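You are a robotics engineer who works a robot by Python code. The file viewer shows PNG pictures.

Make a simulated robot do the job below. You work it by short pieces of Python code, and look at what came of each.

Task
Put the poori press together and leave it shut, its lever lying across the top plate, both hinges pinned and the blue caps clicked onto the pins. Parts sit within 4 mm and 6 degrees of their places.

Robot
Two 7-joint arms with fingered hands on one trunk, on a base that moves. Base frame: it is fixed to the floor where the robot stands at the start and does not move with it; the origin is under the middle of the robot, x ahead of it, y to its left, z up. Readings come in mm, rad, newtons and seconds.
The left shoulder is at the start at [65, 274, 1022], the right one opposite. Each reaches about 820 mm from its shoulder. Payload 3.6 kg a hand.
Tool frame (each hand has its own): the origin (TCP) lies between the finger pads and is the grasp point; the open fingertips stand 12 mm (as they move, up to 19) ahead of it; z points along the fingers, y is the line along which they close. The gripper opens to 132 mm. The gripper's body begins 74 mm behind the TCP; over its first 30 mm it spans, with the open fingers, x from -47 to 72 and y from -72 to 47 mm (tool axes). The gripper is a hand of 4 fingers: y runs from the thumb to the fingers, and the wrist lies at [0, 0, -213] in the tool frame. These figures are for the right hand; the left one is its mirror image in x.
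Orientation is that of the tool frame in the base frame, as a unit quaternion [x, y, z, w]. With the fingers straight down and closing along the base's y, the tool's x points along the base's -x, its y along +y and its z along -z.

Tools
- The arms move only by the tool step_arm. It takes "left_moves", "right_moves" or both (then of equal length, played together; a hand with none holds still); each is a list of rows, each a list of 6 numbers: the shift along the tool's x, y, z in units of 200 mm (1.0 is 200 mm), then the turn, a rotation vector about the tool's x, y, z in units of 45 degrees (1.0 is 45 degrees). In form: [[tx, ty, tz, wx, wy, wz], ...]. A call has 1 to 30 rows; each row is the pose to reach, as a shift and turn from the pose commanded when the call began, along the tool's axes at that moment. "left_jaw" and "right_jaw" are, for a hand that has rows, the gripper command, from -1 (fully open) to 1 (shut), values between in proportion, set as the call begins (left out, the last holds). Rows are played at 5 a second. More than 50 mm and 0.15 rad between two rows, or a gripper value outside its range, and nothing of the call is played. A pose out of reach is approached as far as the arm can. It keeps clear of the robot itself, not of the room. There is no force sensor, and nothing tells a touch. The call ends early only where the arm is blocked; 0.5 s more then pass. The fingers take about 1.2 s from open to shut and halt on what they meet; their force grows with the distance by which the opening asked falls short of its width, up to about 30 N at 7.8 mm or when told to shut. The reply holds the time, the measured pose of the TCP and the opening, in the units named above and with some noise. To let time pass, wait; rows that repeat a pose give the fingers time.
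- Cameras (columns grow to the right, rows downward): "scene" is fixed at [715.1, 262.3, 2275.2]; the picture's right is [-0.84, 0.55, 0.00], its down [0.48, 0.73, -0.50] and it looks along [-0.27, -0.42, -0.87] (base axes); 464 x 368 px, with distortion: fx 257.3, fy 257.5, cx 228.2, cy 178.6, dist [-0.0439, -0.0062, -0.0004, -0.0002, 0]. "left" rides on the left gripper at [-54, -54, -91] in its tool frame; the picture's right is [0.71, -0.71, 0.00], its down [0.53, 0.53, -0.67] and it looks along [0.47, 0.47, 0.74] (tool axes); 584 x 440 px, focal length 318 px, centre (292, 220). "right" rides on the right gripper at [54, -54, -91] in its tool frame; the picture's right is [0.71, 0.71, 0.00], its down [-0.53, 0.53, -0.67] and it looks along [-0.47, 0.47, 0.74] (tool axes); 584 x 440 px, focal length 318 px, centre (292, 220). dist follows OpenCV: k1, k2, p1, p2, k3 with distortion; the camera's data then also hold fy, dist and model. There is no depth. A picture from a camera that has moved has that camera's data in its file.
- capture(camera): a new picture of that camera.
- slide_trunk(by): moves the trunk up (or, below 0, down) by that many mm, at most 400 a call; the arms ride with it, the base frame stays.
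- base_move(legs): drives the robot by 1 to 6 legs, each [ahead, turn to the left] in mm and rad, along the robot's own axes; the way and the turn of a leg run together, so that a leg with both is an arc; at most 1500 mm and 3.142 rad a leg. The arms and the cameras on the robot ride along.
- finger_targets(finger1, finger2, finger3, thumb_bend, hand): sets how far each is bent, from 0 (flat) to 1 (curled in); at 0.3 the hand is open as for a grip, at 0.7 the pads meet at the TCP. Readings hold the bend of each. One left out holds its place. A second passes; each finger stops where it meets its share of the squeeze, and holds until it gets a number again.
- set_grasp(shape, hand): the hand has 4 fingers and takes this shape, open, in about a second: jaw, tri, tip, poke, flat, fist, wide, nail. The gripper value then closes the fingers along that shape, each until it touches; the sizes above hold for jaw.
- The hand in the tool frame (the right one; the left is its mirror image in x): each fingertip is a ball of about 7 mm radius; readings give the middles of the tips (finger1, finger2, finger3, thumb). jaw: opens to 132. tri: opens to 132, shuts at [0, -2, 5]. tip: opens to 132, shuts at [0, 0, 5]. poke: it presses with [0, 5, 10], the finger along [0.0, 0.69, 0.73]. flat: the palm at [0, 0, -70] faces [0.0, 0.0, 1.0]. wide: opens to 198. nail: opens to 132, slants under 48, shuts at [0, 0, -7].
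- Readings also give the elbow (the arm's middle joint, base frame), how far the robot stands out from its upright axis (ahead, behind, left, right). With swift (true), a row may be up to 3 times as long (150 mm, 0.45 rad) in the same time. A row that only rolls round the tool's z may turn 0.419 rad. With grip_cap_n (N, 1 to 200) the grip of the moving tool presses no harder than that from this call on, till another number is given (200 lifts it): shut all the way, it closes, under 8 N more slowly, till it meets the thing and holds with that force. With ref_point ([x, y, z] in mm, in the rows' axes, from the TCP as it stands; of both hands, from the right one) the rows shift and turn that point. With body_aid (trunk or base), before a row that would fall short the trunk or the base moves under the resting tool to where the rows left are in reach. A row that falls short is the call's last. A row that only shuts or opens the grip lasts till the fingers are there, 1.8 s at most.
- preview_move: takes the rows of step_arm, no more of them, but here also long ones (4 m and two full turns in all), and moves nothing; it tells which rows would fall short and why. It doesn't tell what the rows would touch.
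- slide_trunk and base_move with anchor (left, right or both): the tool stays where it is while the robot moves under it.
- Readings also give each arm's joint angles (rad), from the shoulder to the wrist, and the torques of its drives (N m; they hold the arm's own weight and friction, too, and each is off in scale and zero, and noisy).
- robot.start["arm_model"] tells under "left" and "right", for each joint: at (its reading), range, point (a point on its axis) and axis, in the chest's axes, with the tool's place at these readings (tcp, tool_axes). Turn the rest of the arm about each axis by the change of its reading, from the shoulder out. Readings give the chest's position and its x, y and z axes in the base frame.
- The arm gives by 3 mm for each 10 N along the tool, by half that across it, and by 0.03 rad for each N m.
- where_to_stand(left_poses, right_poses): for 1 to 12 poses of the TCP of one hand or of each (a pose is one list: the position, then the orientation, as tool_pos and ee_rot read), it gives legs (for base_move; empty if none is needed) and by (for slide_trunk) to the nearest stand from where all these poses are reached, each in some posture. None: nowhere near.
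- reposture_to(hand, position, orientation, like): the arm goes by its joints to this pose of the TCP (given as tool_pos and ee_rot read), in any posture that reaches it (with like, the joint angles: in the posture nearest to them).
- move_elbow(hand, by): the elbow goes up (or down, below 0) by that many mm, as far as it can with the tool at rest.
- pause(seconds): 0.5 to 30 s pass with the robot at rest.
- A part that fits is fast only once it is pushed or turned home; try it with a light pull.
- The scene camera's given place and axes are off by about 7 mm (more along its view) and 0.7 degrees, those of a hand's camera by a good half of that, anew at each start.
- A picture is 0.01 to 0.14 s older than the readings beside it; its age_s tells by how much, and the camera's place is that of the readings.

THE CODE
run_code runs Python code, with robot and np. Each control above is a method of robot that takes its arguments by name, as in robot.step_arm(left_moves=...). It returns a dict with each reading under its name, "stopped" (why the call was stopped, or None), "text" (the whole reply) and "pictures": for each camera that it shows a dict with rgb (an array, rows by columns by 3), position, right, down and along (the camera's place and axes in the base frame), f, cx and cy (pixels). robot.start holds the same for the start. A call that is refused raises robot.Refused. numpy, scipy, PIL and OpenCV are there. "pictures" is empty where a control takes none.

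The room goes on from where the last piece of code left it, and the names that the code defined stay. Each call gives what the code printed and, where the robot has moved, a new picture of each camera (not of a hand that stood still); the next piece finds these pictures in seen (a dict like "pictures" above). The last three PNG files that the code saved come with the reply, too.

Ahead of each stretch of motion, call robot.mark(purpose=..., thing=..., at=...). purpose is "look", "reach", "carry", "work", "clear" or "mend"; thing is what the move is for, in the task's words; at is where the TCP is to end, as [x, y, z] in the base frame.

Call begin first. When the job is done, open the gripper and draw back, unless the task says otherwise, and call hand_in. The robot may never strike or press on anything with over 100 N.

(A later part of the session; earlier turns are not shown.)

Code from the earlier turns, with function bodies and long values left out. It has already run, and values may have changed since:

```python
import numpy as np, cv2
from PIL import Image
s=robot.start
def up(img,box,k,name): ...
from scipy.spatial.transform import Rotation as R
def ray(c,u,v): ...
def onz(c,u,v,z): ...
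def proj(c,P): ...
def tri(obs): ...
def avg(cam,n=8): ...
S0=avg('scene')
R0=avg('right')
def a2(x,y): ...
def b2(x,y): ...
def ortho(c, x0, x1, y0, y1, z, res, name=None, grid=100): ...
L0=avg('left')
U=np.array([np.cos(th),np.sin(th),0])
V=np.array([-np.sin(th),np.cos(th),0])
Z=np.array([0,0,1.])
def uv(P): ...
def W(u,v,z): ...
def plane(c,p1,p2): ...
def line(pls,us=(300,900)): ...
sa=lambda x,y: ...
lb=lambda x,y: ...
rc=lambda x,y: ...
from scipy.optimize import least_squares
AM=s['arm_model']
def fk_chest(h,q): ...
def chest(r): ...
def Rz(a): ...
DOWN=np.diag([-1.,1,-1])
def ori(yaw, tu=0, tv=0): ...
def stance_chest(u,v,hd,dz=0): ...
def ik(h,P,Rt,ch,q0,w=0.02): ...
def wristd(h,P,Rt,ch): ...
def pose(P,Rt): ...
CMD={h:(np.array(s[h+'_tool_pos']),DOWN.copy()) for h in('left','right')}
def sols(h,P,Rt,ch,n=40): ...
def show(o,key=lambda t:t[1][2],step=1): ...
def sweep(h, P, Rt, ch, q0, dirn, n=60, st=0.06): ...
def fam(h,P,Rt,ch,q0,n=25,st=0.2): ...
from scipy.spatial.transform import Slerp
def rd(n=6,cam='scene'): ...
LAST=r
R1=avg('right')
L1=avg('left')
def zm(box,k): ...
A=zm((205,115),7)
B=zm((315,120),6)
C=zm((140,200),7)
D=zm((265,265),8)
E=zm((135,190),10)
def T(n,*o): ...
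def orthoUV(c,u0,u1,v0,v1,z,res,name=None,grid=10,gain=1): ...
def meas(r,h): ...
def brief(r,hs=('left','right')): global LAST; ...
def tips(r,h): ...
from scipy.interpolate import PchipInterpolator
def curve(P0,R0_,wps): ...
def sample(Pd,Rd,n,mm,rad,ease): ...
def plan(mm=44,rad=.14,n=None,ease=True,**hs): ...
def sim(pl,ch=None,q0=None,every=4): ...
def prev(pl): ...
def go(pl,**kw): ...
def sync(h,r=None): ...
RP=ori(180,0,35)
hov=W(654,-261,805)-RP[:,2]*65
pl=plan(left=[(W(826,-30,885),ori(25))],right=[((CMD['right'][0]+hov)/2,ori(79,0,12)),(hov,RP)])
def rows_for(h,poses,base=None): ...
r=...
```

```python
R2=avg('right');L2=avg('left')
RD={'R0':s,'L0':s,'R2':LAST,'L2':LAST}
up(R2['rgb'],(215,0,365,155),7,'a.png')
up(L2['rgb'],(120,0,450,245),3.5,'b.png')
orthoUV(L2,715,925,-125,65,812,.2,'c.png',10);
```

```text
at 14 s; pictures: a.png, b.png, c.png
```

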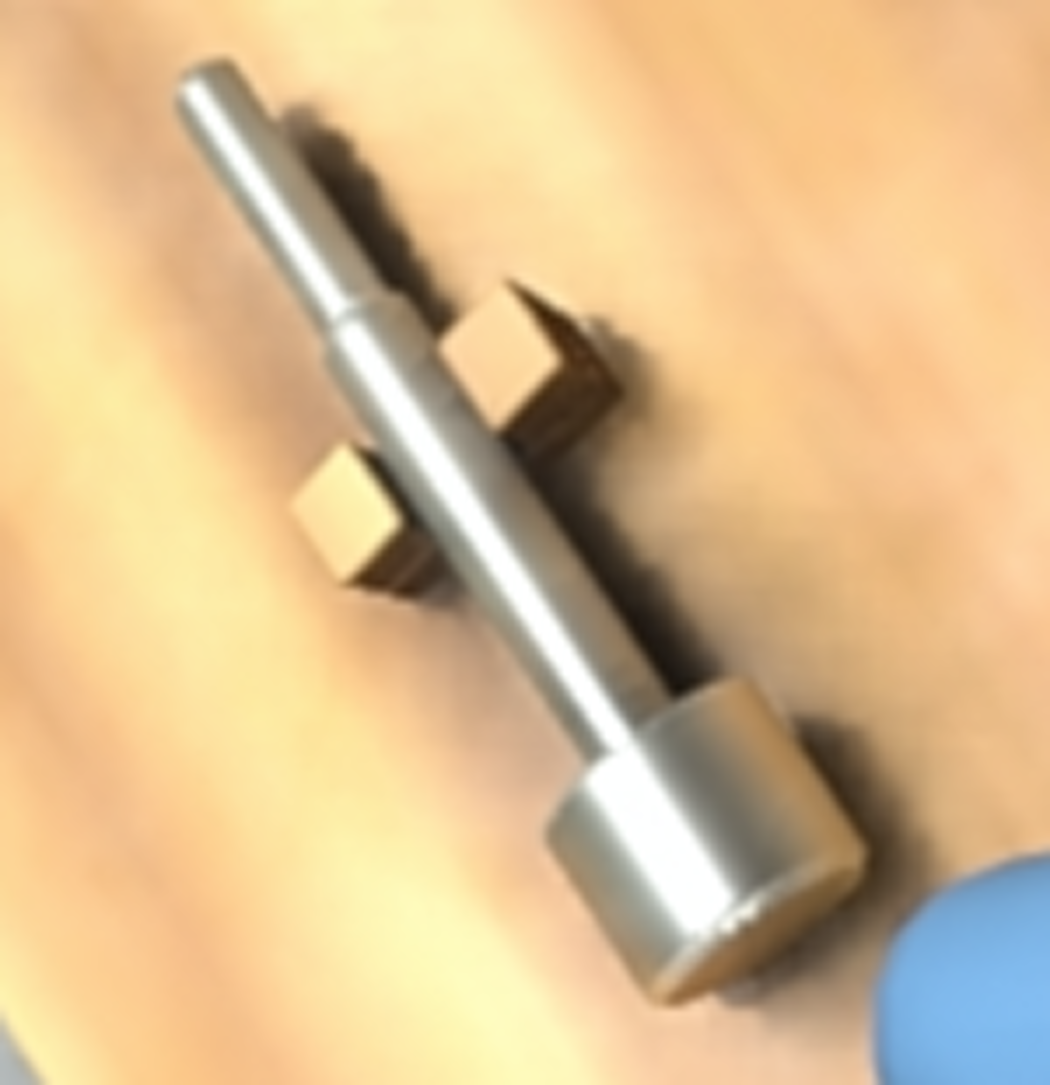

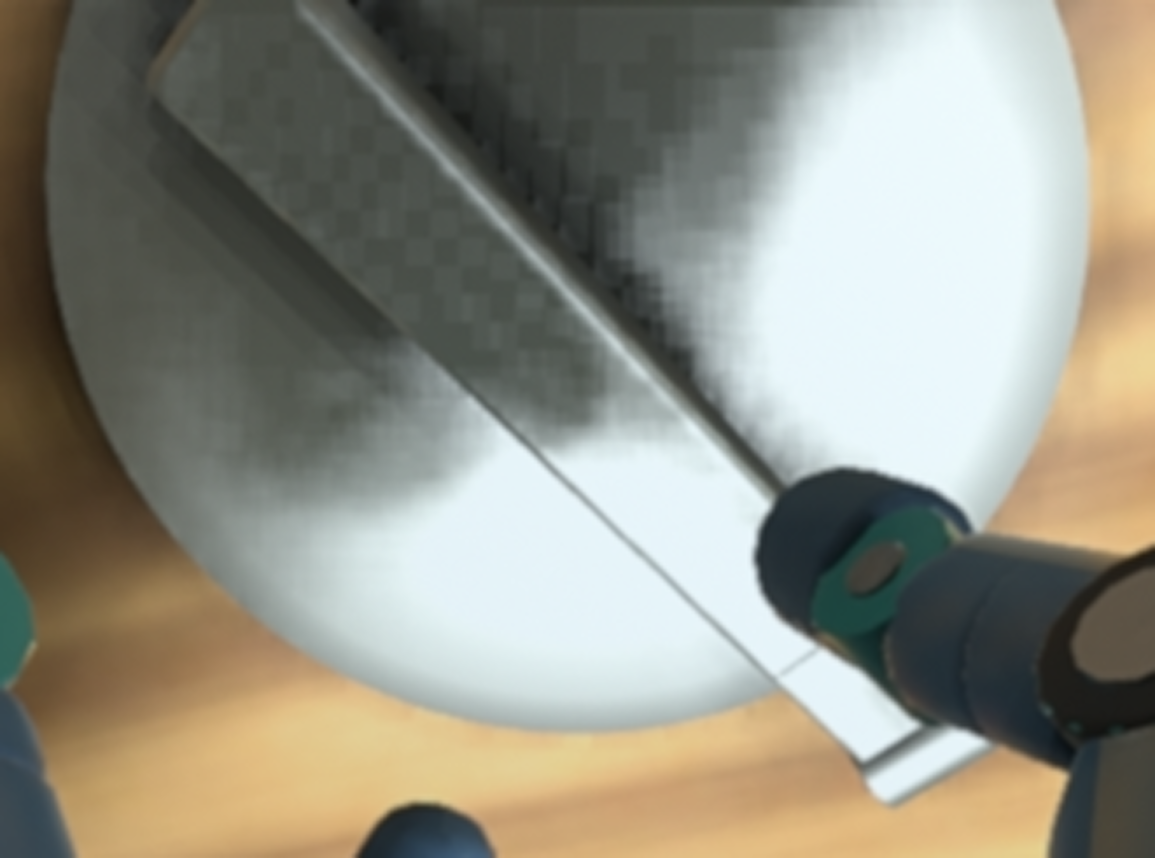

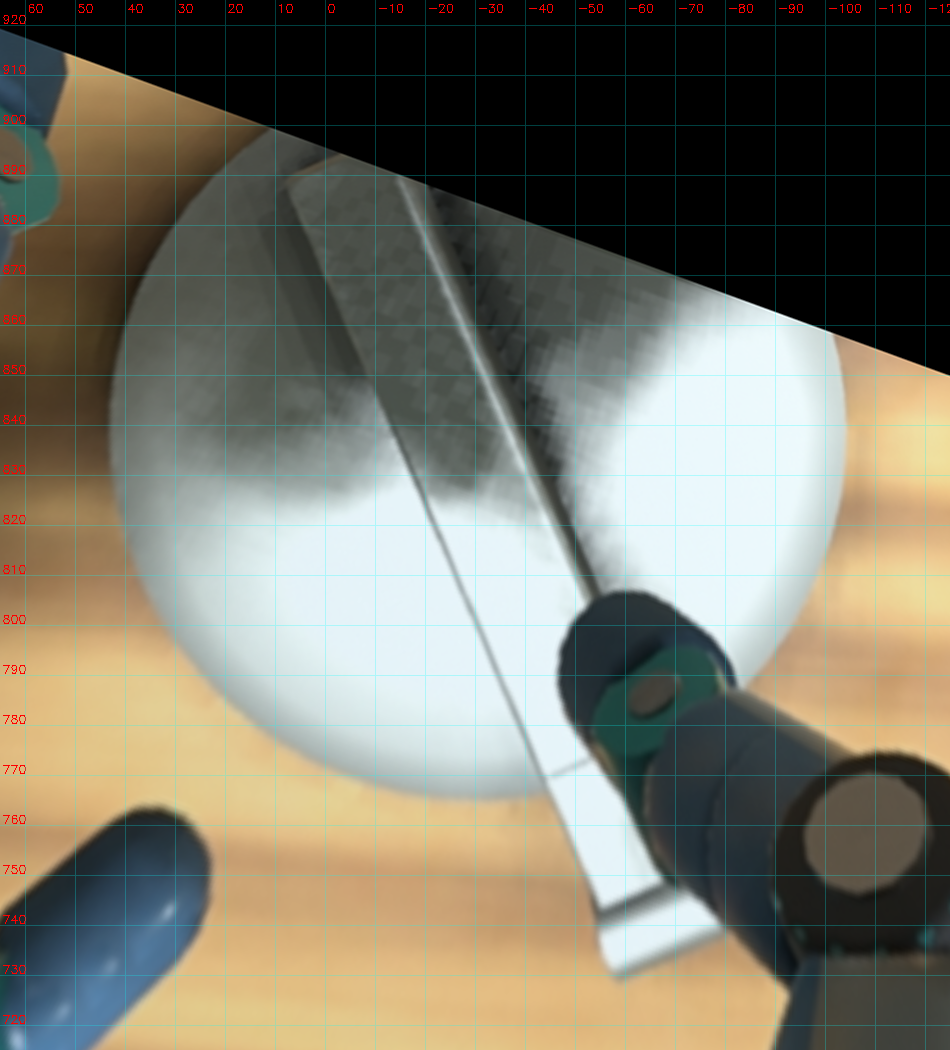

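```python
def toolcam(h,c,r):
    P,Rt=meas(r,h)
    return dict(position=Rt.T@(c['position']-P),right=Rt.T@c['right'],down=Rt.T@c['down'],along=Rt.T@c['along'],f=c['f'],cx=c['cx'],cy=c['cy'],rgb=c['rgb'])
np.set_printoptions(precision=3)
for h,c,r in [('right',s['pictures']['right'],s),('left',s['pictures']['left'],s),('right',R2,LAST),('left',L2,LAST),('right',seen['right'],LAST),('left',seen['left'],LAST)]:
    t=toolcam(h,c,r);print(h,t['position'],t['right'],t['down'],t['along'])
np.set_printoptions(precision=1)
def sphere_outline(c,P,rad,n=60):
    d=np.array(P,float)-c['position'];L=np.linalg.norm(d);d/=L
    a=np.cross(d,[0.3,.5,.8]);a/=np.linalg.norm(a);b=np.cross(d,a)
    t=np.linspace(0,2*np.pi,n);rr=rad*np.sqrt(1-(rad/L)**2)
    return proj(c,np.array(P)-d*rad*rad/L+rr*(np.outer(np.cos(t),a)+np.outer(np.sin(t),b)))
def draw(c,polys,box,k,name,gain=1,col=(255,0,0)):
    x0,y0,x1,y1=box
    im=cv2.resize(np.ascontiguousarray(np.clip(c['rgb'][y0:y1,x0:x1]*float(gain),0,255).astype(np.uint8)),None,fx=k,fy=k,interpolation=cv2.INTER_CUBIC)
    for p in polys:
        cc=col
        if isinstance(p,tuple):p,cc=p
        q=((np.atleast_2d(p)-[x0,y0]+.5)*k-.5)
        if len(q)==1:cv2.drawMarker(im,tuple(int(round(v)) for v in q[0]),cc,cv2.MARKER_CROSS,12,1)
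        else:cv2.polylines(im,[np.round(q*16).astype(np.int32)],False,cc,1,cv2.LINE_AA,4)
    if name:Image.fromarray(im).save(name)
    return im
tR=toolcam('right',R2,LAST);tL=toolcam('left',L2,LAST)
draw(tR,[sphere_outline(tR,p,7) for p in LAST['right_fingertips']],(180,80,520,360),3,'a.png')
draw(tL,[sphere_outline(tL,p,7) for p in LAST['left_fingertips']],(160,100,500,380),3,'b.png',1.5)
t0=toolcam('right',R0,s)
draw(t0,[sphere_outline(t0,p,7) for p in s['right_fingertips']],(0,0,584,440),2,'c.png');
```

```text
right [ 53.282 -53.4   -91.094] [0.707 0.707 0.002] [-0.524  0.526 -0.669] [-0.474  0.473  0.743]
left [-53.62  -54.42  -90.216] [ 0.707 -0.707 -0.001] [ 0.526  0.526 -0.669] [0.473 0.472 0.743]
right [ 53.108 -53.839 -90.967] [0.706 0.709 0.003] [-0.526  0.526 -0.669] [-0.475  0.47   0.744]
left [-54.797 -55.012 -89.801] [ 0.708 -0.707  0.001] [ 0.526  0.526 -0.668] [0.472 0.473 0.744]
right [ 53.108 -53.839 -90.967] [0.706 0.709 0.003] [-0.526  0.526 -0.669] [-0.475  0.47   0.744]
left [-54.797 -55.012 -89.801] [ 0.708 -0.707  0.001] [ 0.526  0.526 -0.668] [0.472 0.473 0.744]
at 14 s; pictures: a.png, b.png, c.png
```

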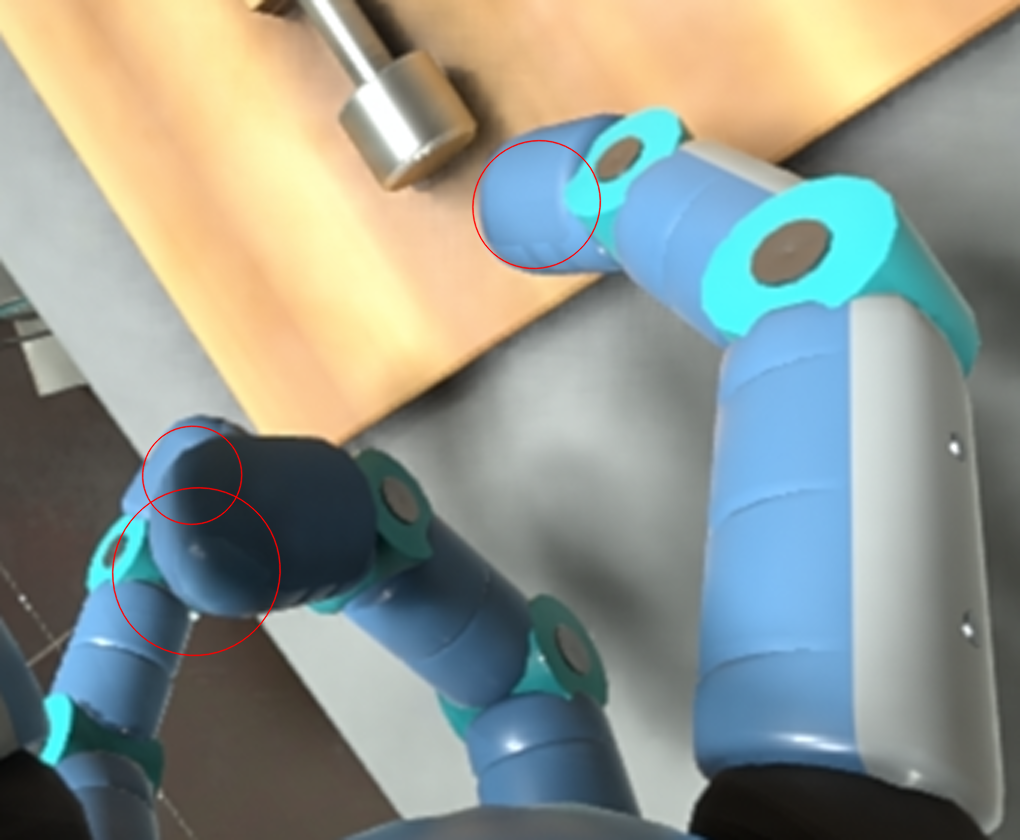

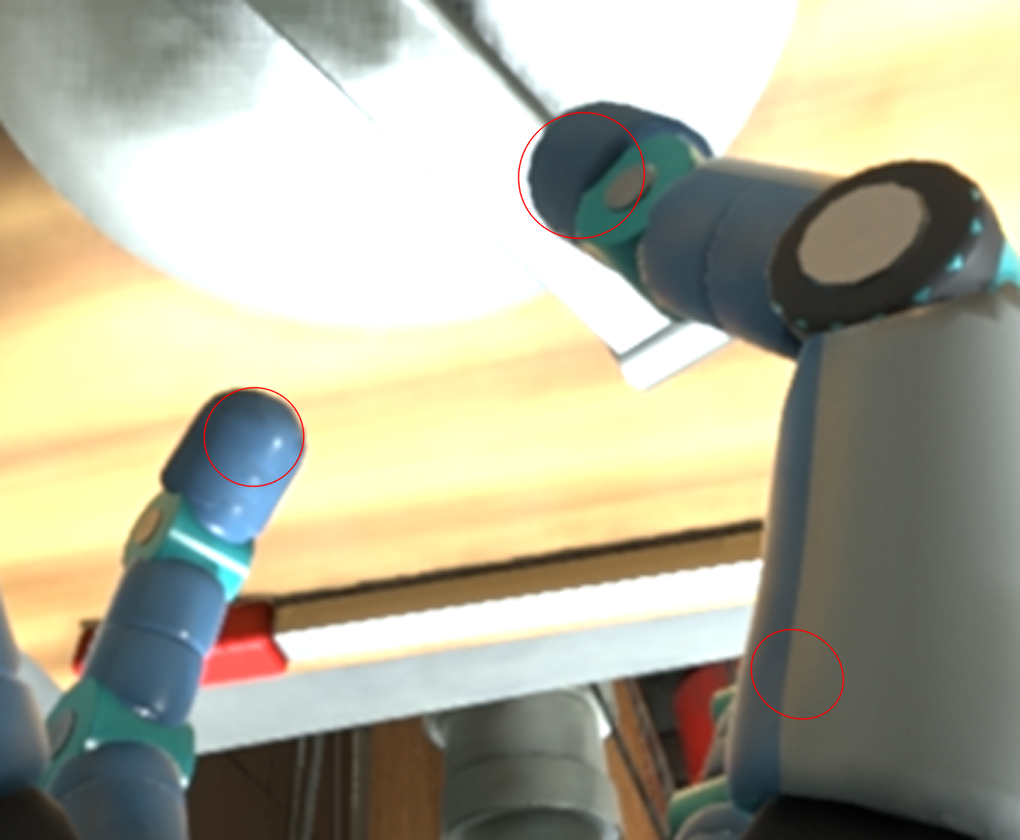

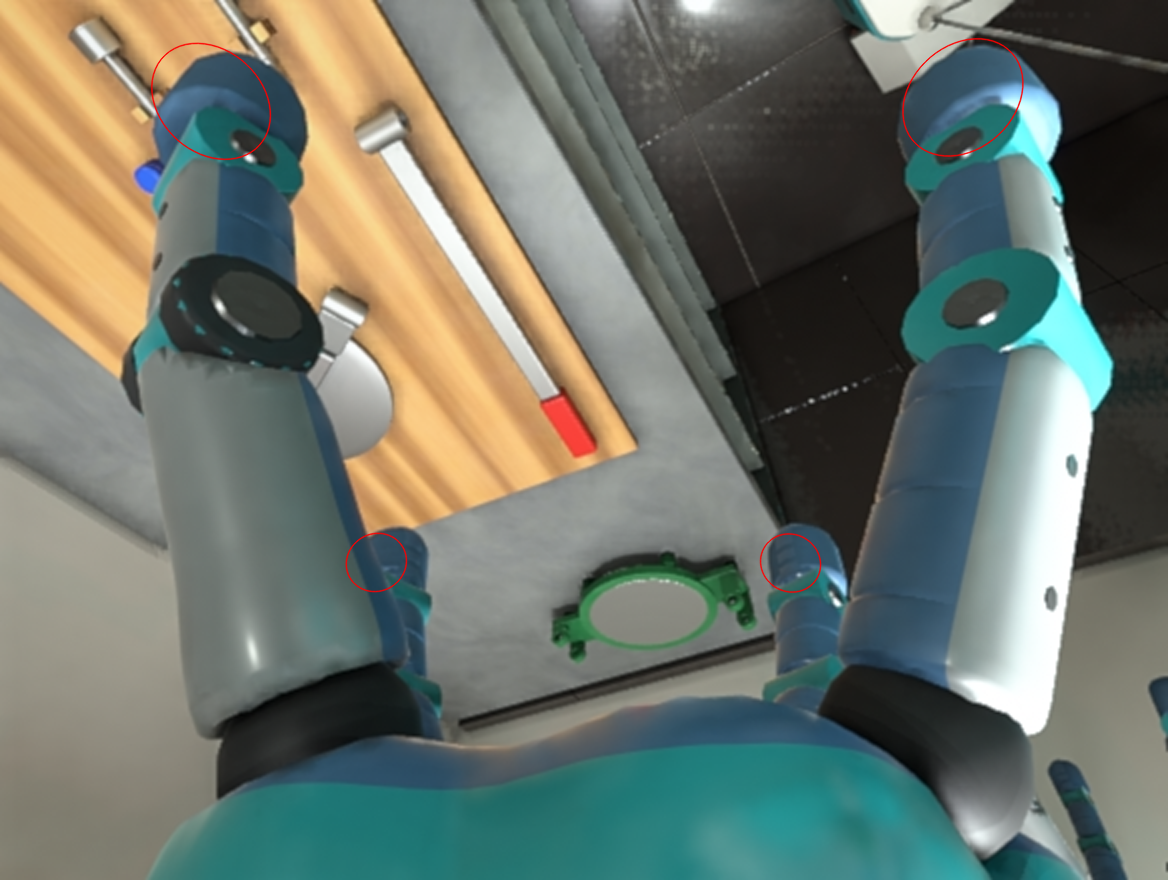

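```python
def tile(items,name,half=20,k=8,cols=3,gain=1):
    ims=[]
    for it in items:
        c,(x,y)=it[:2];g=it[2] if len(it)>2 else gain
        pad=cv2.copyMakeBorder(c['rgb'],60,60,60,60,cv2.BORDER_CONSTANT)
        im=cv2.resize(np.clip(pad[y+60-half:y+60+half+1,x+60-half:x+60+half+1]*float(g),0,255).astype(np.uint8),None,fx=k,fy=k,interpolation=cv2.INTER_CUBIC)
        for t in range(-half,half+1):
            p=int((t+half+.5)*k)
            if (x+t)%5==0:cv2.line(im,(p,0),(p,6),(255,0,0),1)
            if (x+t)%10==0:cv2.putText(im,str(x+t),(p-12,18),0,.4,(255,0,0),1)
            if (y+t)%5==0:cv2.line(im,(0,p),(6,p),(255,0,0),1)
            if (y+t)%10==0:cv2.putText(im,str(y+t),(8,p+4),0,.4,(255,0,0),1)
        cv2.drawMarker(im,(int((half+.5)*k),)*2,(255,0,0),cv2.MARKER_CROSS,10,1)
        ims.append(cv2.copyMakeBorder(im,0,2,0,2,cv2.BORDER_CONSTANT,value=(255,255,255)))
    while len(ims)%cols:ims.append(np.zeros_like(ims[0]))
    Image.fromarray(np.vstack([np.hstack(ims[i:i+cols]) for i in range(0,len(ims),cols)])).save(name)
tile([(R0,(127,74),1.6),(R0,(481,73),1.6),(R0,(417,297),1.6),(R0,(128,153),1.6),(R0,(487,151),1.6),(R2,(386,132)),(R2,(218,264)),(R2,(443,164)),(R2,(356,148))],'a.png',half=22,k=8)
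tile([(L0,(110,83)),(L0,(482,83)),(L0,(174,311)),(L0,(105,168)),(L0,(486,168)),(L0,(414,311)),(L2,(370,162),1.8),(L2,(209,275),1.8),(L2,(447,178),1.8)],'b.png',half=22,k=8)
tile([(R2,(246,234),1.3),(R2,(258,262),2),(R0,(200,275),1.5),(R0,(402,275),1.5),(L2,(244,245),1.8),(L2,(352,158),1.8),(L0,(188,288),1.5),(L0,(399,288),1.5)],'c.png',half=26,k=7)
```

```text
at 14 s; pictures: a.png, b.png, c.png
```

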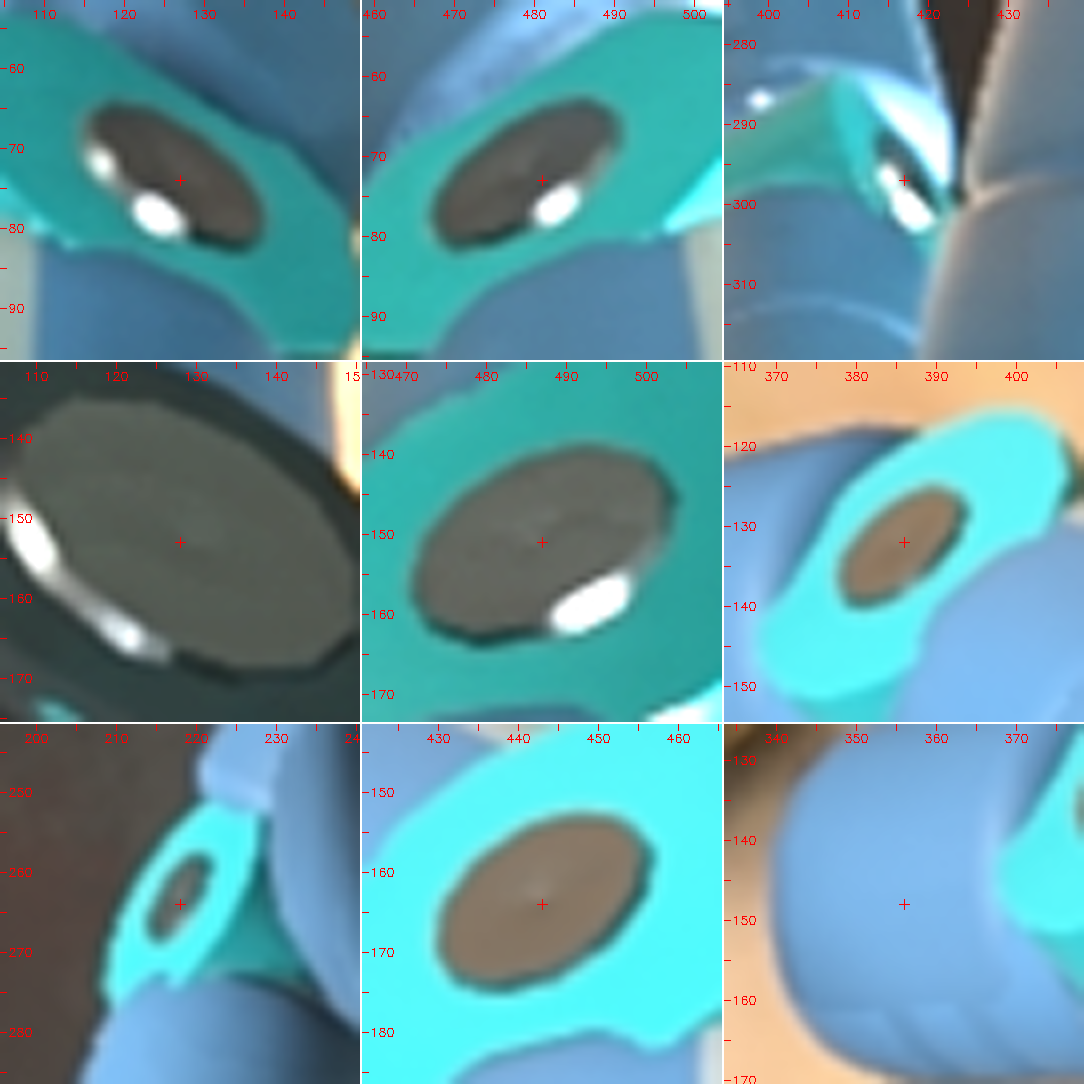

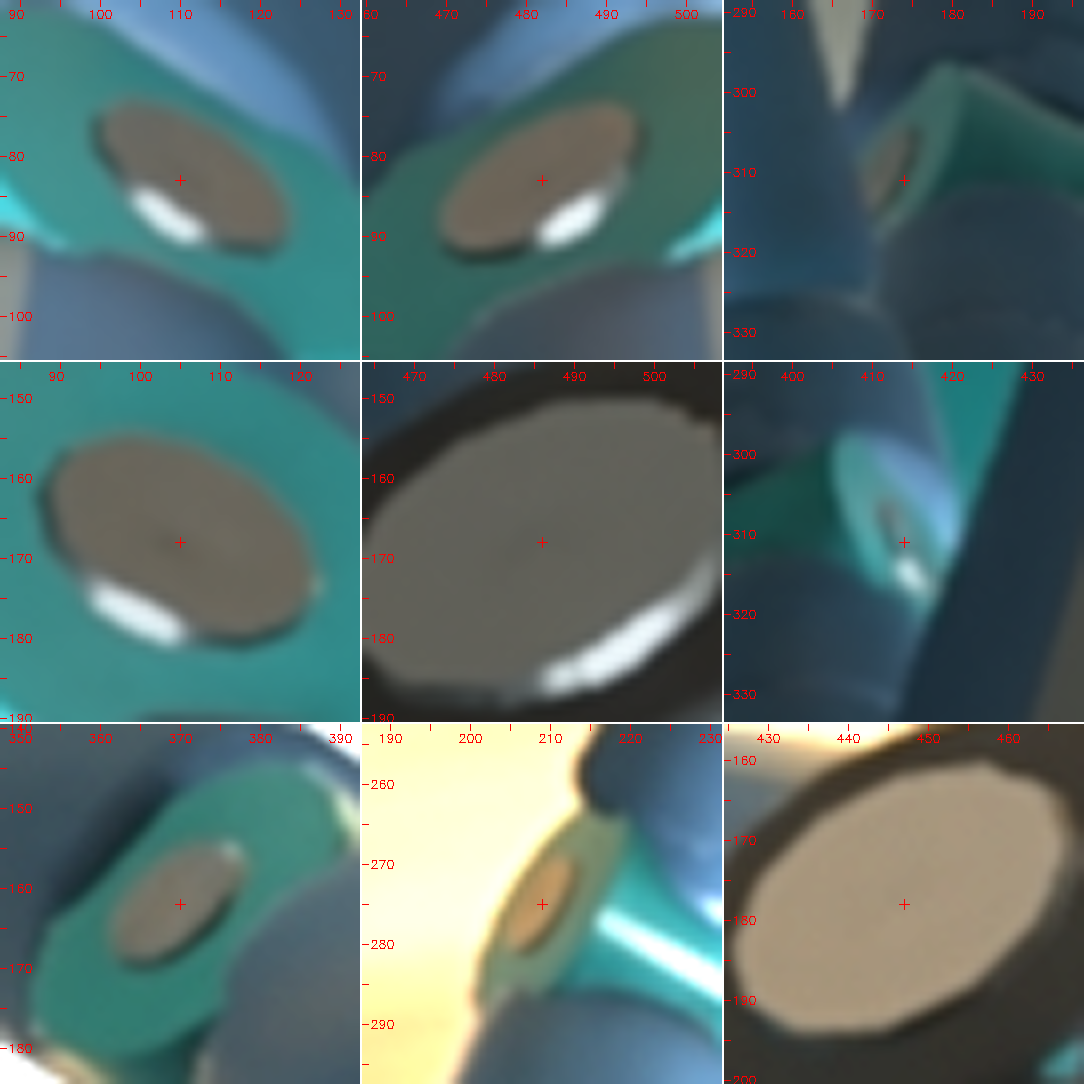

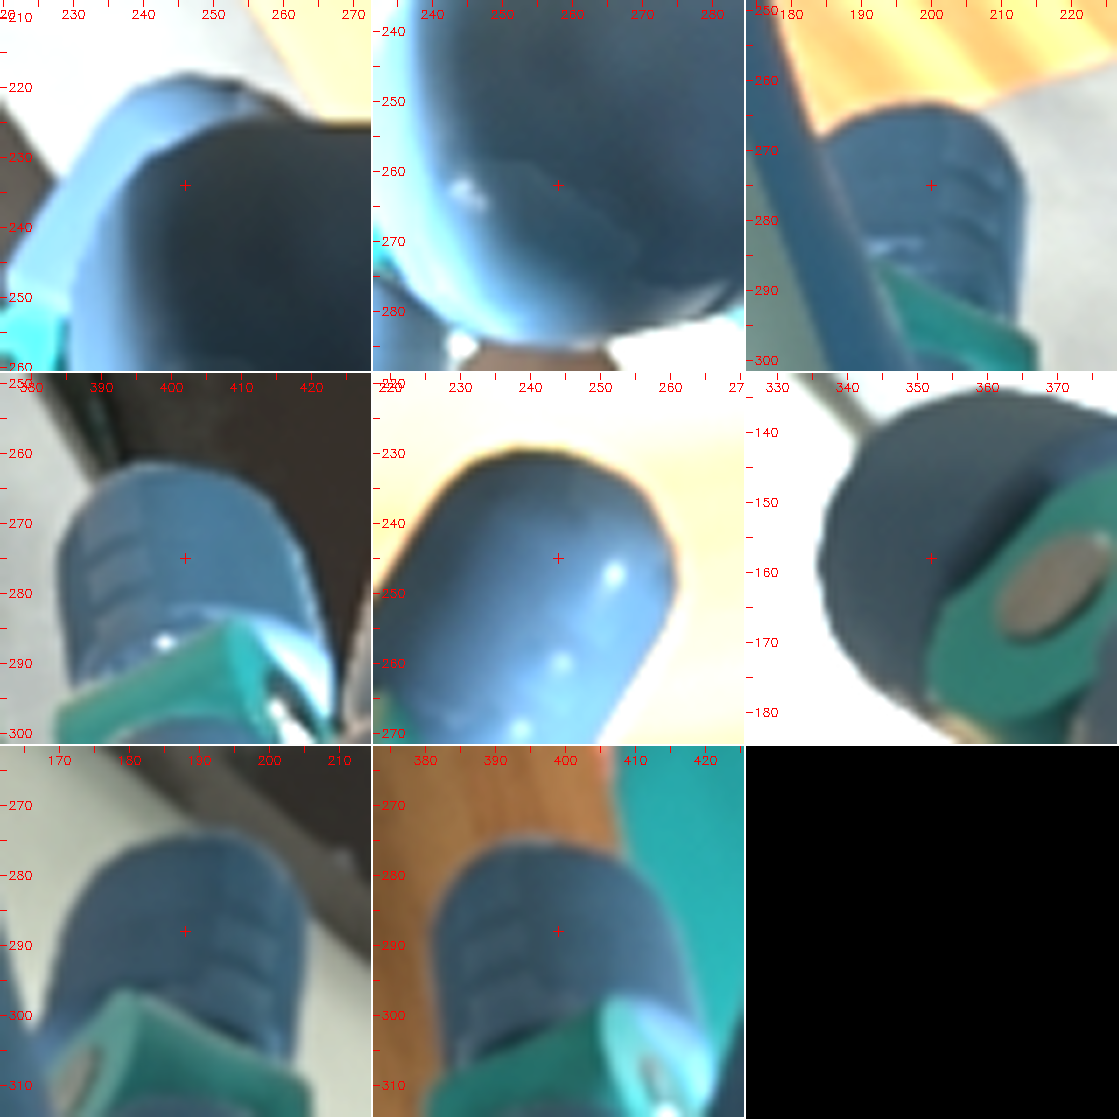

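```python
NOM={'right':dict(position=np.array([53.7,-53.7,-90.8]),right=np.array([.70711,.70711,0]),down=np.array([-.5257,.5257,-.6688]),along=np.array([-.4729,.4729,.7435]),f=318.3,cx=292.,cy=220.),
     'left':dict(position=np.array([-53.7,-53.7,-90.8]),right=np.array([.70711,-.70711,0]),down=np.array([.5257,.5257,-.6688]),along=np.array([.4729,.4729,.7435]),f=318.3,cx=292.,cy=220.)}
def Rc(c):return np.stack([c['right'],c['down'],c['along']],1)
def corr(c,x):
    M=Rc(c);M2=M@R.from_rotvec(np.radians(x[3:6])).as_matrix();o=dict(c)
    o.update(position=c['position']+M@x[:3],right=M2[:,0],down=M2[:,1],along=M2[:,2]);return o
def toolof(h,c):
    n=NOM[h];Rt=Rc(c)@Rc(n).T;u_,_,v_=np.linalg.svd(Rt);Rt=u_@v_
    return c['position']-Rt@n['position'],Rt
for c,h in((R0,'right'),(R1,'right'),(R2,'right'),(L0,'left'),(L1,'left'),(L2,'left')):c['cam']=h
S0['cam']='scene'
# finger marks: (hand, config, radial dir, side dir, pixel)
ex,ey=np.array([1.,0,0]),np.array([0,1.,0])
BOLT=[('right',0,-ey,ex,(126.2,73.4)),('right',0,ex,-ey,(479.1,72.5)),('right',0,ey,ex,(417.3,296.5)),
      ('right',1,ex,-ey,(385.7,132.5)),('right',1,-ex,-ey,(217.9,263.1)),
      ('left',0,-ex,-ey,(111.2,82.4)),('left',0,-ey,-ex,(482,83.3)),('left',0,ey,-ex,(172.5,309.5)),('left',0,ex,-ey,(413.2,311.8)),
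      ('left',2,-ey,-ex,(369.6,162.1)),('left',2,ey,-ex,(208.9,275.1))]
SIL=[('right',(-72.6,0,4.7),'xmax',213.5),('right',(-72.6,0,4.7),'ymin',263.3),('right',(0,72.6,4.7),'xmin',383.7),('right',(0,72.6,4.7),'ymin',261.3),
     ('right',(30.5,0,5.1),'xmin',339.5),('right',(-30.5,0,5.1),'ymin',218),
     ('left',(0,72.6,4.7),'xmax',205.5),('left',(0,72.6,4.7),'ymin',273.8),('left',(72.6,0,4.7),'xmin',380.5),('left',(72.6,0,4.7),'ymin',275.2),
     ('left',(0,29.5,4.9),'ymin',229.2),('left',(0,29.5,4.9),'xmax',261),('left',(0,-29.5,4.9),'xmin',335.7)]
def fres(X,g):
    cams={h:corr(NOM[h],X[h]) for h in NOM};res=[]
    rz={0:(g[0],g[1]),1:(g[2],g[3]),2:(g[2]-1.0,g[3])}
    for h,cf,rd_,sd,px in BOLT:
        res+=list((proj(cams[h],rd_*rz[cf][0]+sd*g[4]+Z*rz[cf][1])[0]-px)/.7)
    for h,P,k,val in SIL:
        o=sphere_outline(cams[h],P,g[5],120)[:,0 if k[0]=='x' else 1]
        res.append(((o.max() if 'max' in k else o.min())-val)/1.0)
    return res+[(g[5]-7)/.4]
def f(x):
    X={'right':x[:6],'left':x[6:12]}
    return np.r_[fres(X,x[12:18]),x[:3]/2.5,x[3:6]/.4,x[6:9]/2.5,x[9:12]/.4]
sol=least_squares(f,np.r_[np.zeros(12),75,-12,38,-10,8,7])
np.set_printoptions(precision=2)
print(sol.x,np.sqrt(np.diag(np.linalg.inv(sol.jac.T@sol.jac))),sol.fun,sep='\n')
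np.set_printoptions(precision=1)
```

```text
[ -3.37   0.24  -4.93  -0.65   0.13   0.41   0.5   -4.25  -1.08  -0.29  -0.44  -0.72  68.15 -12.55  40.22  -9.79   7.07   7.3 ]
[0.49 0.54 1.13 0.2  0.22 0.14 0.4  0.5  1.1  0.17 0.19 0.12 0.62 0.44 0.38 0.44 0.15 0.23]
[ 1.64 -2.35  1.45 -4.11  0.16 -1.48 -5.19  7.83  1.49  1.22 -1.94  1.08 -3.15  4.73 -2.36 -0.44  1.37  1.4   6.21 -8.21  2.82  0.94 -1.64 -0.53  0.79 -0.03
  0.97  0.54 -1.23 -1.03  0.76  0.42 -0.04  0.56 -2.53  0.75 -1.35  0.09 -1.97 -1.62  0.33  1.02  0.2  -1.7  -0.43 -0.73 -1.1  -1.8 ]
at 14 s; pictures: none, as the robot has not moved
```

```python
def fres(X,g):
    cams={h:corr(NOM[h],X[h]) for h in NOM};res=[]
    rz={0:(g[0],g[1]),1:(g[2],g[3]),2:(g[6],g[7])}
    for h,cf,rd_,sd,px in BOLT:
        th_=rd_[1]<0
        res+=list((proj(cams[h],rd_*(rz[cf][0]+th_*g[9])+sd*(g[4]+th_*g[8])+Z*(rz[cf][1]+th_*g[10]))[0]-px)/.7)
    for h,P,k,val in SIL:
        o=sphere_outline(cams[h],P,g[5],120)[:,0 if k[0]=='x' else 1]
        res.append(((o.max() if 'max' in k else o.min())-val)/1.0)
    return res+[(g[5]-7)/.4,g[8]/.5,g[9]/.5,g[10]/.5]
G0=np.array([75,-12,38,-10,8,7,38,-10,0,0,0.])
def f(x):
    X={'right':x[:6],'left':x[6:12]}
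    return np.r_[fres(X,x[12:]),x[:3]/2.5,x[3:6]/.4,x[6:9]/2.5,x[9:12]/.4]
sol=least_squares(f,np.r_[np.zeros(12),G0])
np.set_printoptions(precision=2)
print(sol.x,np.sqrt(np.diag(np.linalg.inv(sol.jac.T@sol.jac))),sol.fun,sep='\n')
np.set_printoptions(precision=1)
tile([(R0,(319,223)),(L1,(298,183)),(R1,(287,76)),(R2,(265,229)),(R0,(297,222)),(L1,(287,166)),(R0,(281,195)),(L1,(315,122)),(L1,(299,114))],'a.png',half=14,k=12)
up(R2['rgb'],(100,0,300,100),5,'b.png');up(L2['rgb'],(150,250,450,370),4,'c.png',)
```

```text
[ -2.94  -0.1   -5.58  -0.67  -0.11   0.27   0.22  -3.35  -1.41  -0.04  -0.27  -0.58  68.04 -12.77  42.09  -8.13   7.19   7.26  37.38 -11.48   0.18   0.54
  -0.76]
[0.57 0.59 1.14 0.22 0.25 0.16 0.47 0.56 1.1  0.2  0.2  0.13 0.63 0.45 0.43 0.51 0.16 0.23 0.42 0.51 0.33 0.2  0.44]
[ 0.23 -0.27 -0.43 -0.16  0.32 -0.2  -0.24  0.09 -0.75 -0.15 -0.56 -0.43 -0.97  0.95 -2.92 -0.56  1.25  0.11  1.23 -0.94  5.08  1.75 -0.94 -0.39  0.99  0.72
  1.17  1.15 -1.54 -1.09  0.44 -0.27 -0.51  0.26 -2.86  0.64  0.36  1.09 -1.52 -1.18 -0.04 -2.23 -1.68 -0.27  0.67  0.09 -1.34 -0.56 -0.09 -0.66 -1.44]
at 14 s; pictures: a.png, b.png, c.png
```

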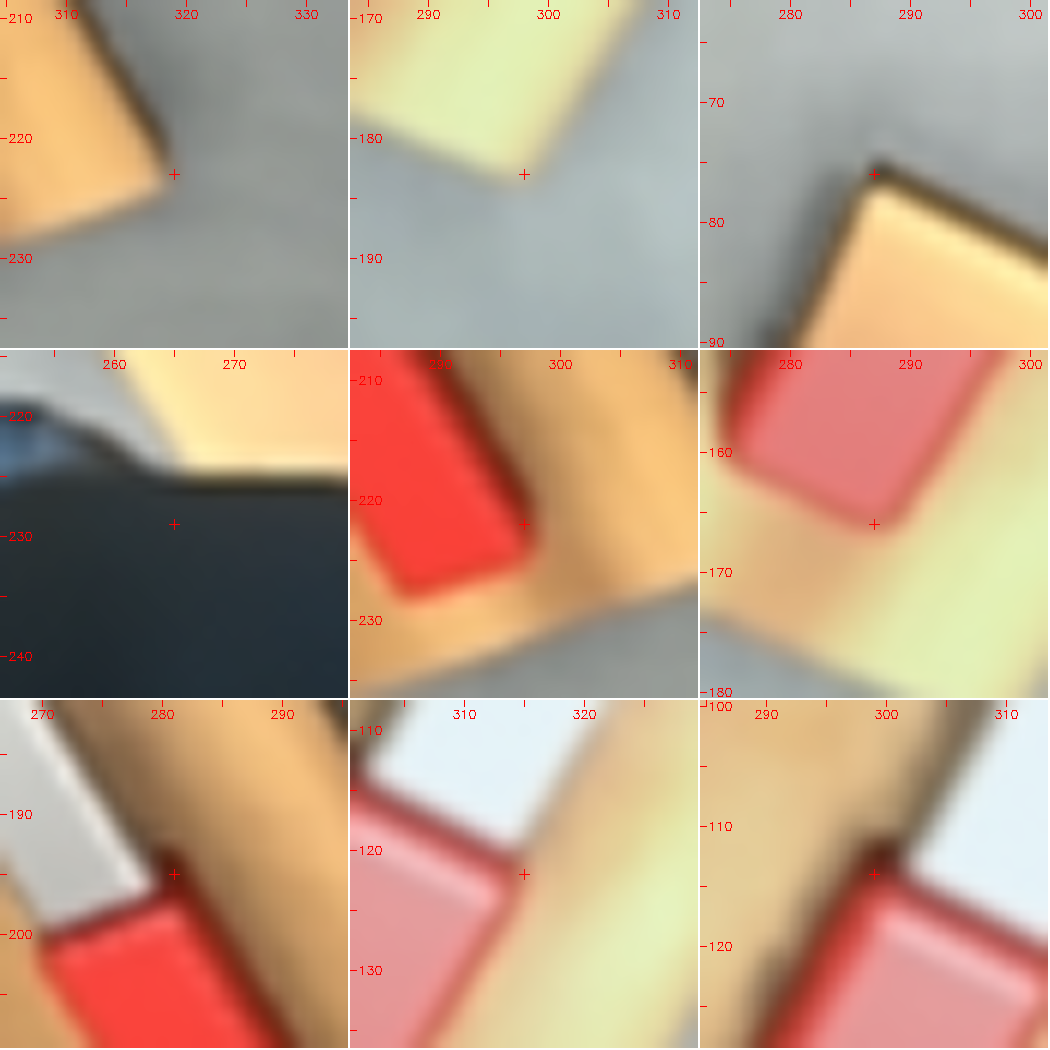

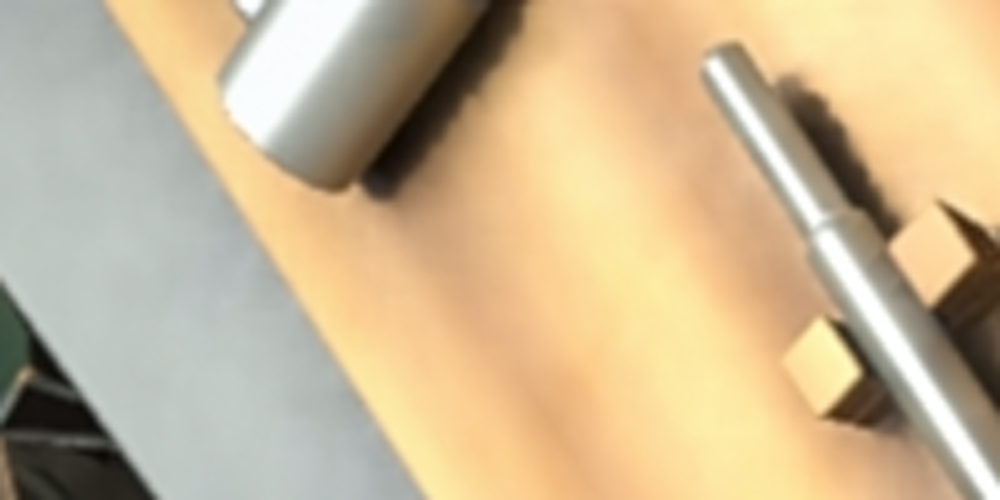

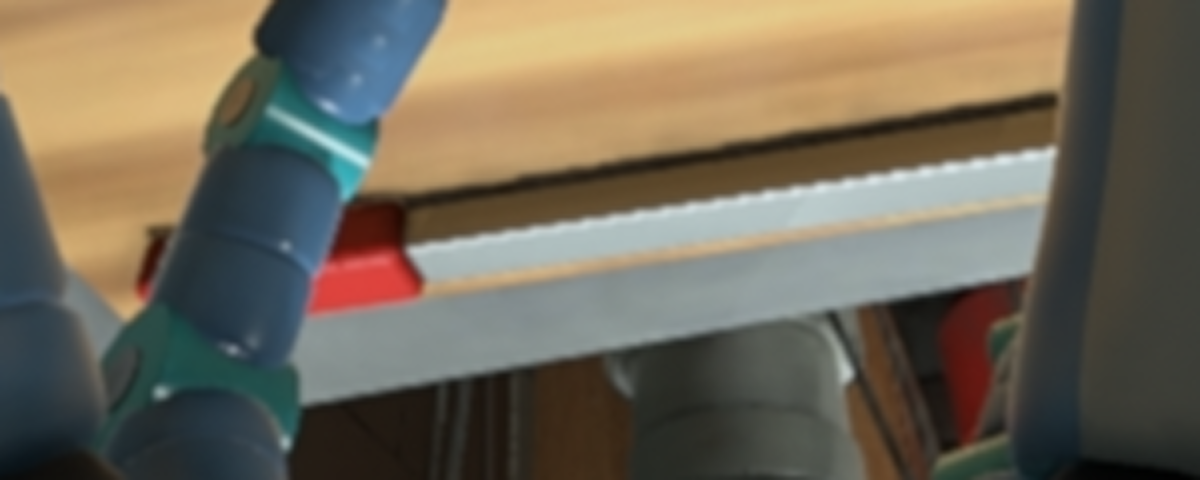

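```python
A2=zm((215,0),7);B2=zm((120,0),3.5)
WP={'bNL':[(R0,(318.7,223.7),.7),(L1,(297.5,184.3),.7),(S0,E(800,800),.7)],
 'bNR':[(R1,(287,76.5),.7),(S0,E(640,48),.7)],
 'bFR':[(R1,A(38,920),.7),(S0,E(85,168),.7)],
 'r1':[(R0,(298,224.5),.7),(L1,(287.5,167),.7)],
 'r2':[(R0,(287,228.8),.7),(L1,(274.8,160.5),.7)],
 'r3':[(R0,(281.7,197),.7),(L1,(314,124.5),.7),(L2,(255.5,323.3),.8)],
 'r4':[(R0,(270,200.8),.7),(L1,(298.3,115.3),.7),(L2,(251,313),.8)],
 'holeR':[(R0,D(806,286),.6),(L1,C(808,640),.6)],
 'tipA':[(R1,A(917,297),.7),(R2,A2(203,76),.8)],
 'chockA':[(R1,A(797,208),.7),(R2,A2(347,515),.8)],
 'headA':[(R1,A(621,165),.7),(R2,A2(707,835),1.5),(S0,E(542,124),.7)],
 'cap1':[(R1,A(657,665),.6),(S0,E(376,259),.7)],
 'cap2':[(R1,A(137,908),.6),(S0,E(139,178),.7)],
 'headB':[(R1,A(468,450),.7),(R0,b2(142,62),.7),(S0,E(416,152),.7)],
 'leverkn':[(R1,B(333,165),.8),(R0,b2(573,193),.8),(S0,E(628,270),.7)],
 'platekn':[(R1,B(378,572),.8),(R0,b2(517,459),.8),(S0,E(481,443),.8)],
 'ribendL':[(R1,B(330,953),.8),(L2,B2(148,88),1.5)],
 'ribstartL':[(R1,B(393,700),.8),(L2,B2(778,676),1.5)],
}
def BA(verbose=True):
    global CAL,PT
    names=list(WP);P0=[tri([(c,*p) for c,p,_ in WP[n]])[0] for n in names]
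    views=[]
    for n in names:
        for c,_,_ in WP[n]:
            if c['cam']!='scene' and not any(c is v for v in views):views.append(c)
    nv=len(views)
    def f(x,full=False):
        X={'right':x[:6],'left':x[6:12],'scene':x[12:18]};g=x[18:29];dv=x[29:29+6*nv].reshape(-1,6);Ps=x[29+6*nv:].reshape(-1,3)
        cc={id(v):corr(corr(v,X[v['cam']]),dv[i]) for i,v in enumerate(views)};cc[id(S0)]=corr(S0,X['scene'])
        w=[(proj(cc[id(c)],P)[0]-p)/sg for n,P in zip(names,Ps) for c,p,sg in WP[n]]
        if full:return w,Ps,dv
        return np.r_[np.ravel(w),fres(X,g),x[:3]/3,x[3:6]/.4,x[6:9]/3,x[9:12]/.4,x[12:15]/6,x[15:18]/.6,(dv/[.3,.3,.3,.06,.06,.06]).ravel()]
    so=least_squares(f,np.r_[sol.x[:12],np.zeros(6),sol.x[12:],np.zeros(6*nv),np.ravel(P0)],loss='soft_l1',f_scale=1.5)
    x=so.x;CAL={'right':x[:6],'left':x[6:12],'scene':x[12:18]};w,Ps,dv=f(x,True);PT=dict(zip(names,Ps))
    sd=np.sqrt(np.diag(np.linalg.inv(so.jac.T@so.jac)))
    if verbose:
        for i,k in enumerate(CAL):print(k,np.round(CAL[k],2).tolist(),np.round(sd[6*i:6*i+6],2).tolist())
        i=0
        for n in names:
            k=len(WP[n]);print(n,uv(PT[n]),np.round(w[i:i+k],1).tolist());i+=k
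        print('fing',np.round(fres(CAL,x[18:29]),1),x[18:29])
def cc(c):return corr(c,CAL[c['cam']])
BA()
```

```text
right [-2.52, 0.09, -7.41, -0.66, -0.28, 0.26] [0.35, 0.52, 1.17, 0.16, 0.13, 0.12]
left [-0.76, -2.78, -3.16, 0.22, 0.07, -0.3] [0.47, 0.55, 1.13, 0.18, 0.19, 0.14]
scene [-0.6, 0.49, -0.69, -0.16, -0.22, 0.09] [5.63, 5.68, 5.64, 0.22, 0.22, 0.41]
bNL [617.2 175.5 791.8] [[0.1, 0.2], [0.1, -0.2], [-0.1, 0.2]]
bNR [ 588.9 -302.8  792. ] [[-0.0, 0.0], [0.0, 0.0]]
bFR [ 942.7 -323.   793.8] [[-0.1, 0.0], [0.1, 0.1]]
r1 [645.1 146.2 806.2] [[0.1, 0.1], [0.0, -0.1]]
r2 [665.  140.8 811.5] [[-0.2, -0.2], [-0.0, 0.2]]
r3 [638.7  78.1 806. ] [[0.0, 0.1], [0.6, -0.8], [-1.0, 0.2]]
r4 [659.8  74.3 807.3] [[-0.6, 0.1], [2.0, -0.7], [-2.2, 0.1]]
holeR [609.6 371.6 845.3] [[-0.2, -0.4], [-0.0, 0.4]]
tipA [ 665.1 -193.2  803.2] [[-0.1, -0.1], [-0.0, -0.0]]
chockA [ 654.6 -226.6  806.1] [[0.3, 0.3], [0.1, 0.1]]
headA [ 661.4 -263.5  802.2] [[0.2, 0.1], [0.1, 0.2], [-0.1, 0.2]]
cap1 [ 778.7 -204.8  807.7] [[0.1, -0.0], [-0.3, -0.2]]
cap2 [ 909.2 -300.5  809.9] [[0.1, -0.0], [-0.3, -0.3]]
headB [ 740.8 -268.3  803.2] [[-0.2, 0.8], [0.4, -0.4], [-0.1, 0.1]]
leverkn [ 631.7 -153.4  801.9] [[-0.1, 0.2], [0.1, -0.1], [0.2, 0.1]]
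platekn [738.  -72.9 806.1] [[-0.3, -0.4], [-0.1, 0.5], [0.6, -0.2]]
ribendL [893.3   8.1 811.5] [[0.5, 0.1], [0.1, -0.1]]
ribstartL [775.8 -45.2 813.9] [[-0.4, -0.1], [-0.2, 0.2]]
fing [-0.3  0.2 -0.1 -0.5 -0.6 -0.3  0.2  0.1  0.1 -0.2  0.1 -0.1 -0.6  0.2 -1.3  1.1  1.2 -0.5  0.2 -0.5  8.9  0.8 -0.3 -0.9  0.6  0.4  0.8  1.2 -0.8 -0.3  0.3
 -0.7  0.2  0.7 -2.3  0.1  0.1  0.8 -0.6] [ 69.2 -12.8  42.8  -8.1   6.9   7.1  37.3 -11.2   0.1   0.4  -0.3]
at 14 s; pictures: none, as the robot has not moved
```

```python
def dirv(yaw,pitch):  # unit vector near +V: yaw toward +U, pitch up (deg)
    a,b=np.radians([yaw,pitch]);return np.cos(b)*(np.cos(a)*V+np.sin(a)*U)+np.sin(b)*Z
def raydist(c,px,P,a):
    o,d=ray(c,*px);n=np.cross(d,a);n/=np.linalg.norm(n);return (P-o)@n
def circ(P,a,r,n=80):
    e1=np.cross(a,[.1,.2,.97]) if abs(a[2])<.9 else np.cross(a,[1,0,0]);e1/=np.linalg.norm(e1);e2=np.cross(a,e1);t=np.linspace(0,2*np.pi,n)
    return P+r*(np.outer(np.cos(t),e1)+np.outer(np.sin(t),e2))
def cdist(c,px,P,a,r):
    q=proj(c,circ(P,a,r,400));return np.min(np.linalg.norm(q-px,axis=1))
def cyl(c,P,a,t0,t1,r):
    n=np.cross(P-c['position'],a);n/=np.linalg.norm(n)
    return [proj(c,circ(P+a*t,a,r)) for t in(t0,t1)]+[proj(c,[P+a*t0+k*r*n,P+a*t1+k*r*n]) for k in(-1,1)]
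c2=cc(R2)
def f(x):
    P=W(x[0],x[1],802.5);a=dirv(x[2],0);rh,lh,r1,l1,r2,l2=x[3:]   # P: underside of the head
    res=[]
    for px,r in[((560,855),rh),((645,985),rh),((762,698),rh),((858,835),rh),((330,372),r1),((585,755),r1),((415,315),r1),((668,680),r1),((180,110),r2),((315,310),r2),((243,78),r2),((378,280),r2)]:
        res.append(abs(raydist(c2,A2(*px),P,a))-r)
    for px,t,r in[((600,765),0,rh),((690,692),0,rh),((720,928),-lh,rh),((800,872),-lh,rh),((775,950),-lh,rh),((360,305),l1,r1),((200,65),l2,r2)]:
        res.append(cdist(c2,A2(*px),P+a*t,a,r)*.5)
    return res
so=least_squares(f,[662,-255,3,9,16,3.5,38,2.7,62]);print(np.round(so.x,2).tolist(),so.fun)
x=so.x;PA=W(x[0],x[1],802.5);aA=dirv(x[2],0);PIN=dict(rh=x[3],lh=x[4],r1=x[5],l1=x[6],r2=x[7],l2=x[8])
def pinpolys(c,P,a):return cyl(c,P,a,-PIN['lh'],0,PIN['rh'])+cyl(c,P,a,0,PIN['l1'],PIN['r1'])+cyl(c,P,a,PIN['l1'],PIN['l2'],PIN['r2'])
i1=draw(c2,pinpolys(c2,PA,aA),(215,0,365,155),5,None);i2=draw(cc(R1),pinpolys(cc(R1),PA,aA),(275,115,350,170),10,None)
Image.fromarray(np.vstack([i1,i2])).save('a.png')
# plate rim
rim=[(L2,B2(47,180)),(L2,B2(110,440)),(L2,B2(280,640)),(L2,B2(560,733)),(L2,B2(720,708)),(L2,B2(1030,450)),(L2,B2(1090,200)),(L2,B2(1060,15)),
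     (R1,B(77,800)),(R1,B(572,765)),(R1,B(200,640)),(R1,B(480,635)),(R1,B(160,915)),(R1,B(400,925)),(R0,b2(591,600)),(R0,b2(545,680)),(R0,b2(550,520))]
def f(x):return [cdist(cc(c),px,W(*x[:3]),Z,x[3]) for c,px in rim]
so=least_squares(f,[832,-30,797,78]);print(so.x,so.fun)
PLc=so.x
for z in (811,814,817):
    e=[uv(onz(cc(L2),*B2(*p),z)) for p in[(152,98),(778,676),(305,8),(780,490)]];print(z,e)
for z in (811,814,817):
    e=[uv(onz(cc(R1),*B(*p),z)) for p in[(268,950),(330,953),(322,697),(393,700)]];print(z,e)
```

```text
[661.41, -256.33, 2.9, 9.68, 15.31, 4.0, 40.08, 2.62, 62.96] [ 0.1  0.1 -0.3  0.   0.1 -0.1 -0.4  0.4 -0.  -0.2  0.1  0.1  0.3  0.3  0.1  0.1  0.2  0.   0. ]
[837.2 -28.4 794.4  81.6] [0.7 0.9 1.3 0.2 1.3 0.6 0.6 0.9 0.6 0.3 1.4 0.3 0.6 0.3 1.2 0.7 0.3]
811 [array([891.9,   8.1, 811. ]), array([773.7, -45.8, 811. ]), array([893.7, -15.5, 811. ]), array([810.3, -55.1, 811. ])]
814 [array([892.1,   6.9, 814. ]), array([776., -46., 814.]), array([893.9, -16.2, 814. ]), array([811.9, -55.2, 814. ])]
817 [array([892.2,   5.7, 817. ]), array([778.3, -46.2, 817. ]), array([894., -17., 817.]), array([813.6, -55.2, 817. ])]
811 [array([900. , -13.7, 811. ]), array([893.2,   7.2, 811. ]), array([784.8, -63.3, 811. ]), array([777.6, -42.6, 811. ])]
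814 [array([896.8, -16.2, 814. ]), array([890. ,   4.6, 814. ]), array([782.4, -65.4, 814. ]), array([775.2, -44.8, 814. ])]
817 [array([893.5, -18.7, 817. ]), array([886.8,   2. , 817. ]), array([779.9, -67.5, 817. ]), array([772.9, -47.1, 817. ])]
at 14 s; pictures: a.png
```

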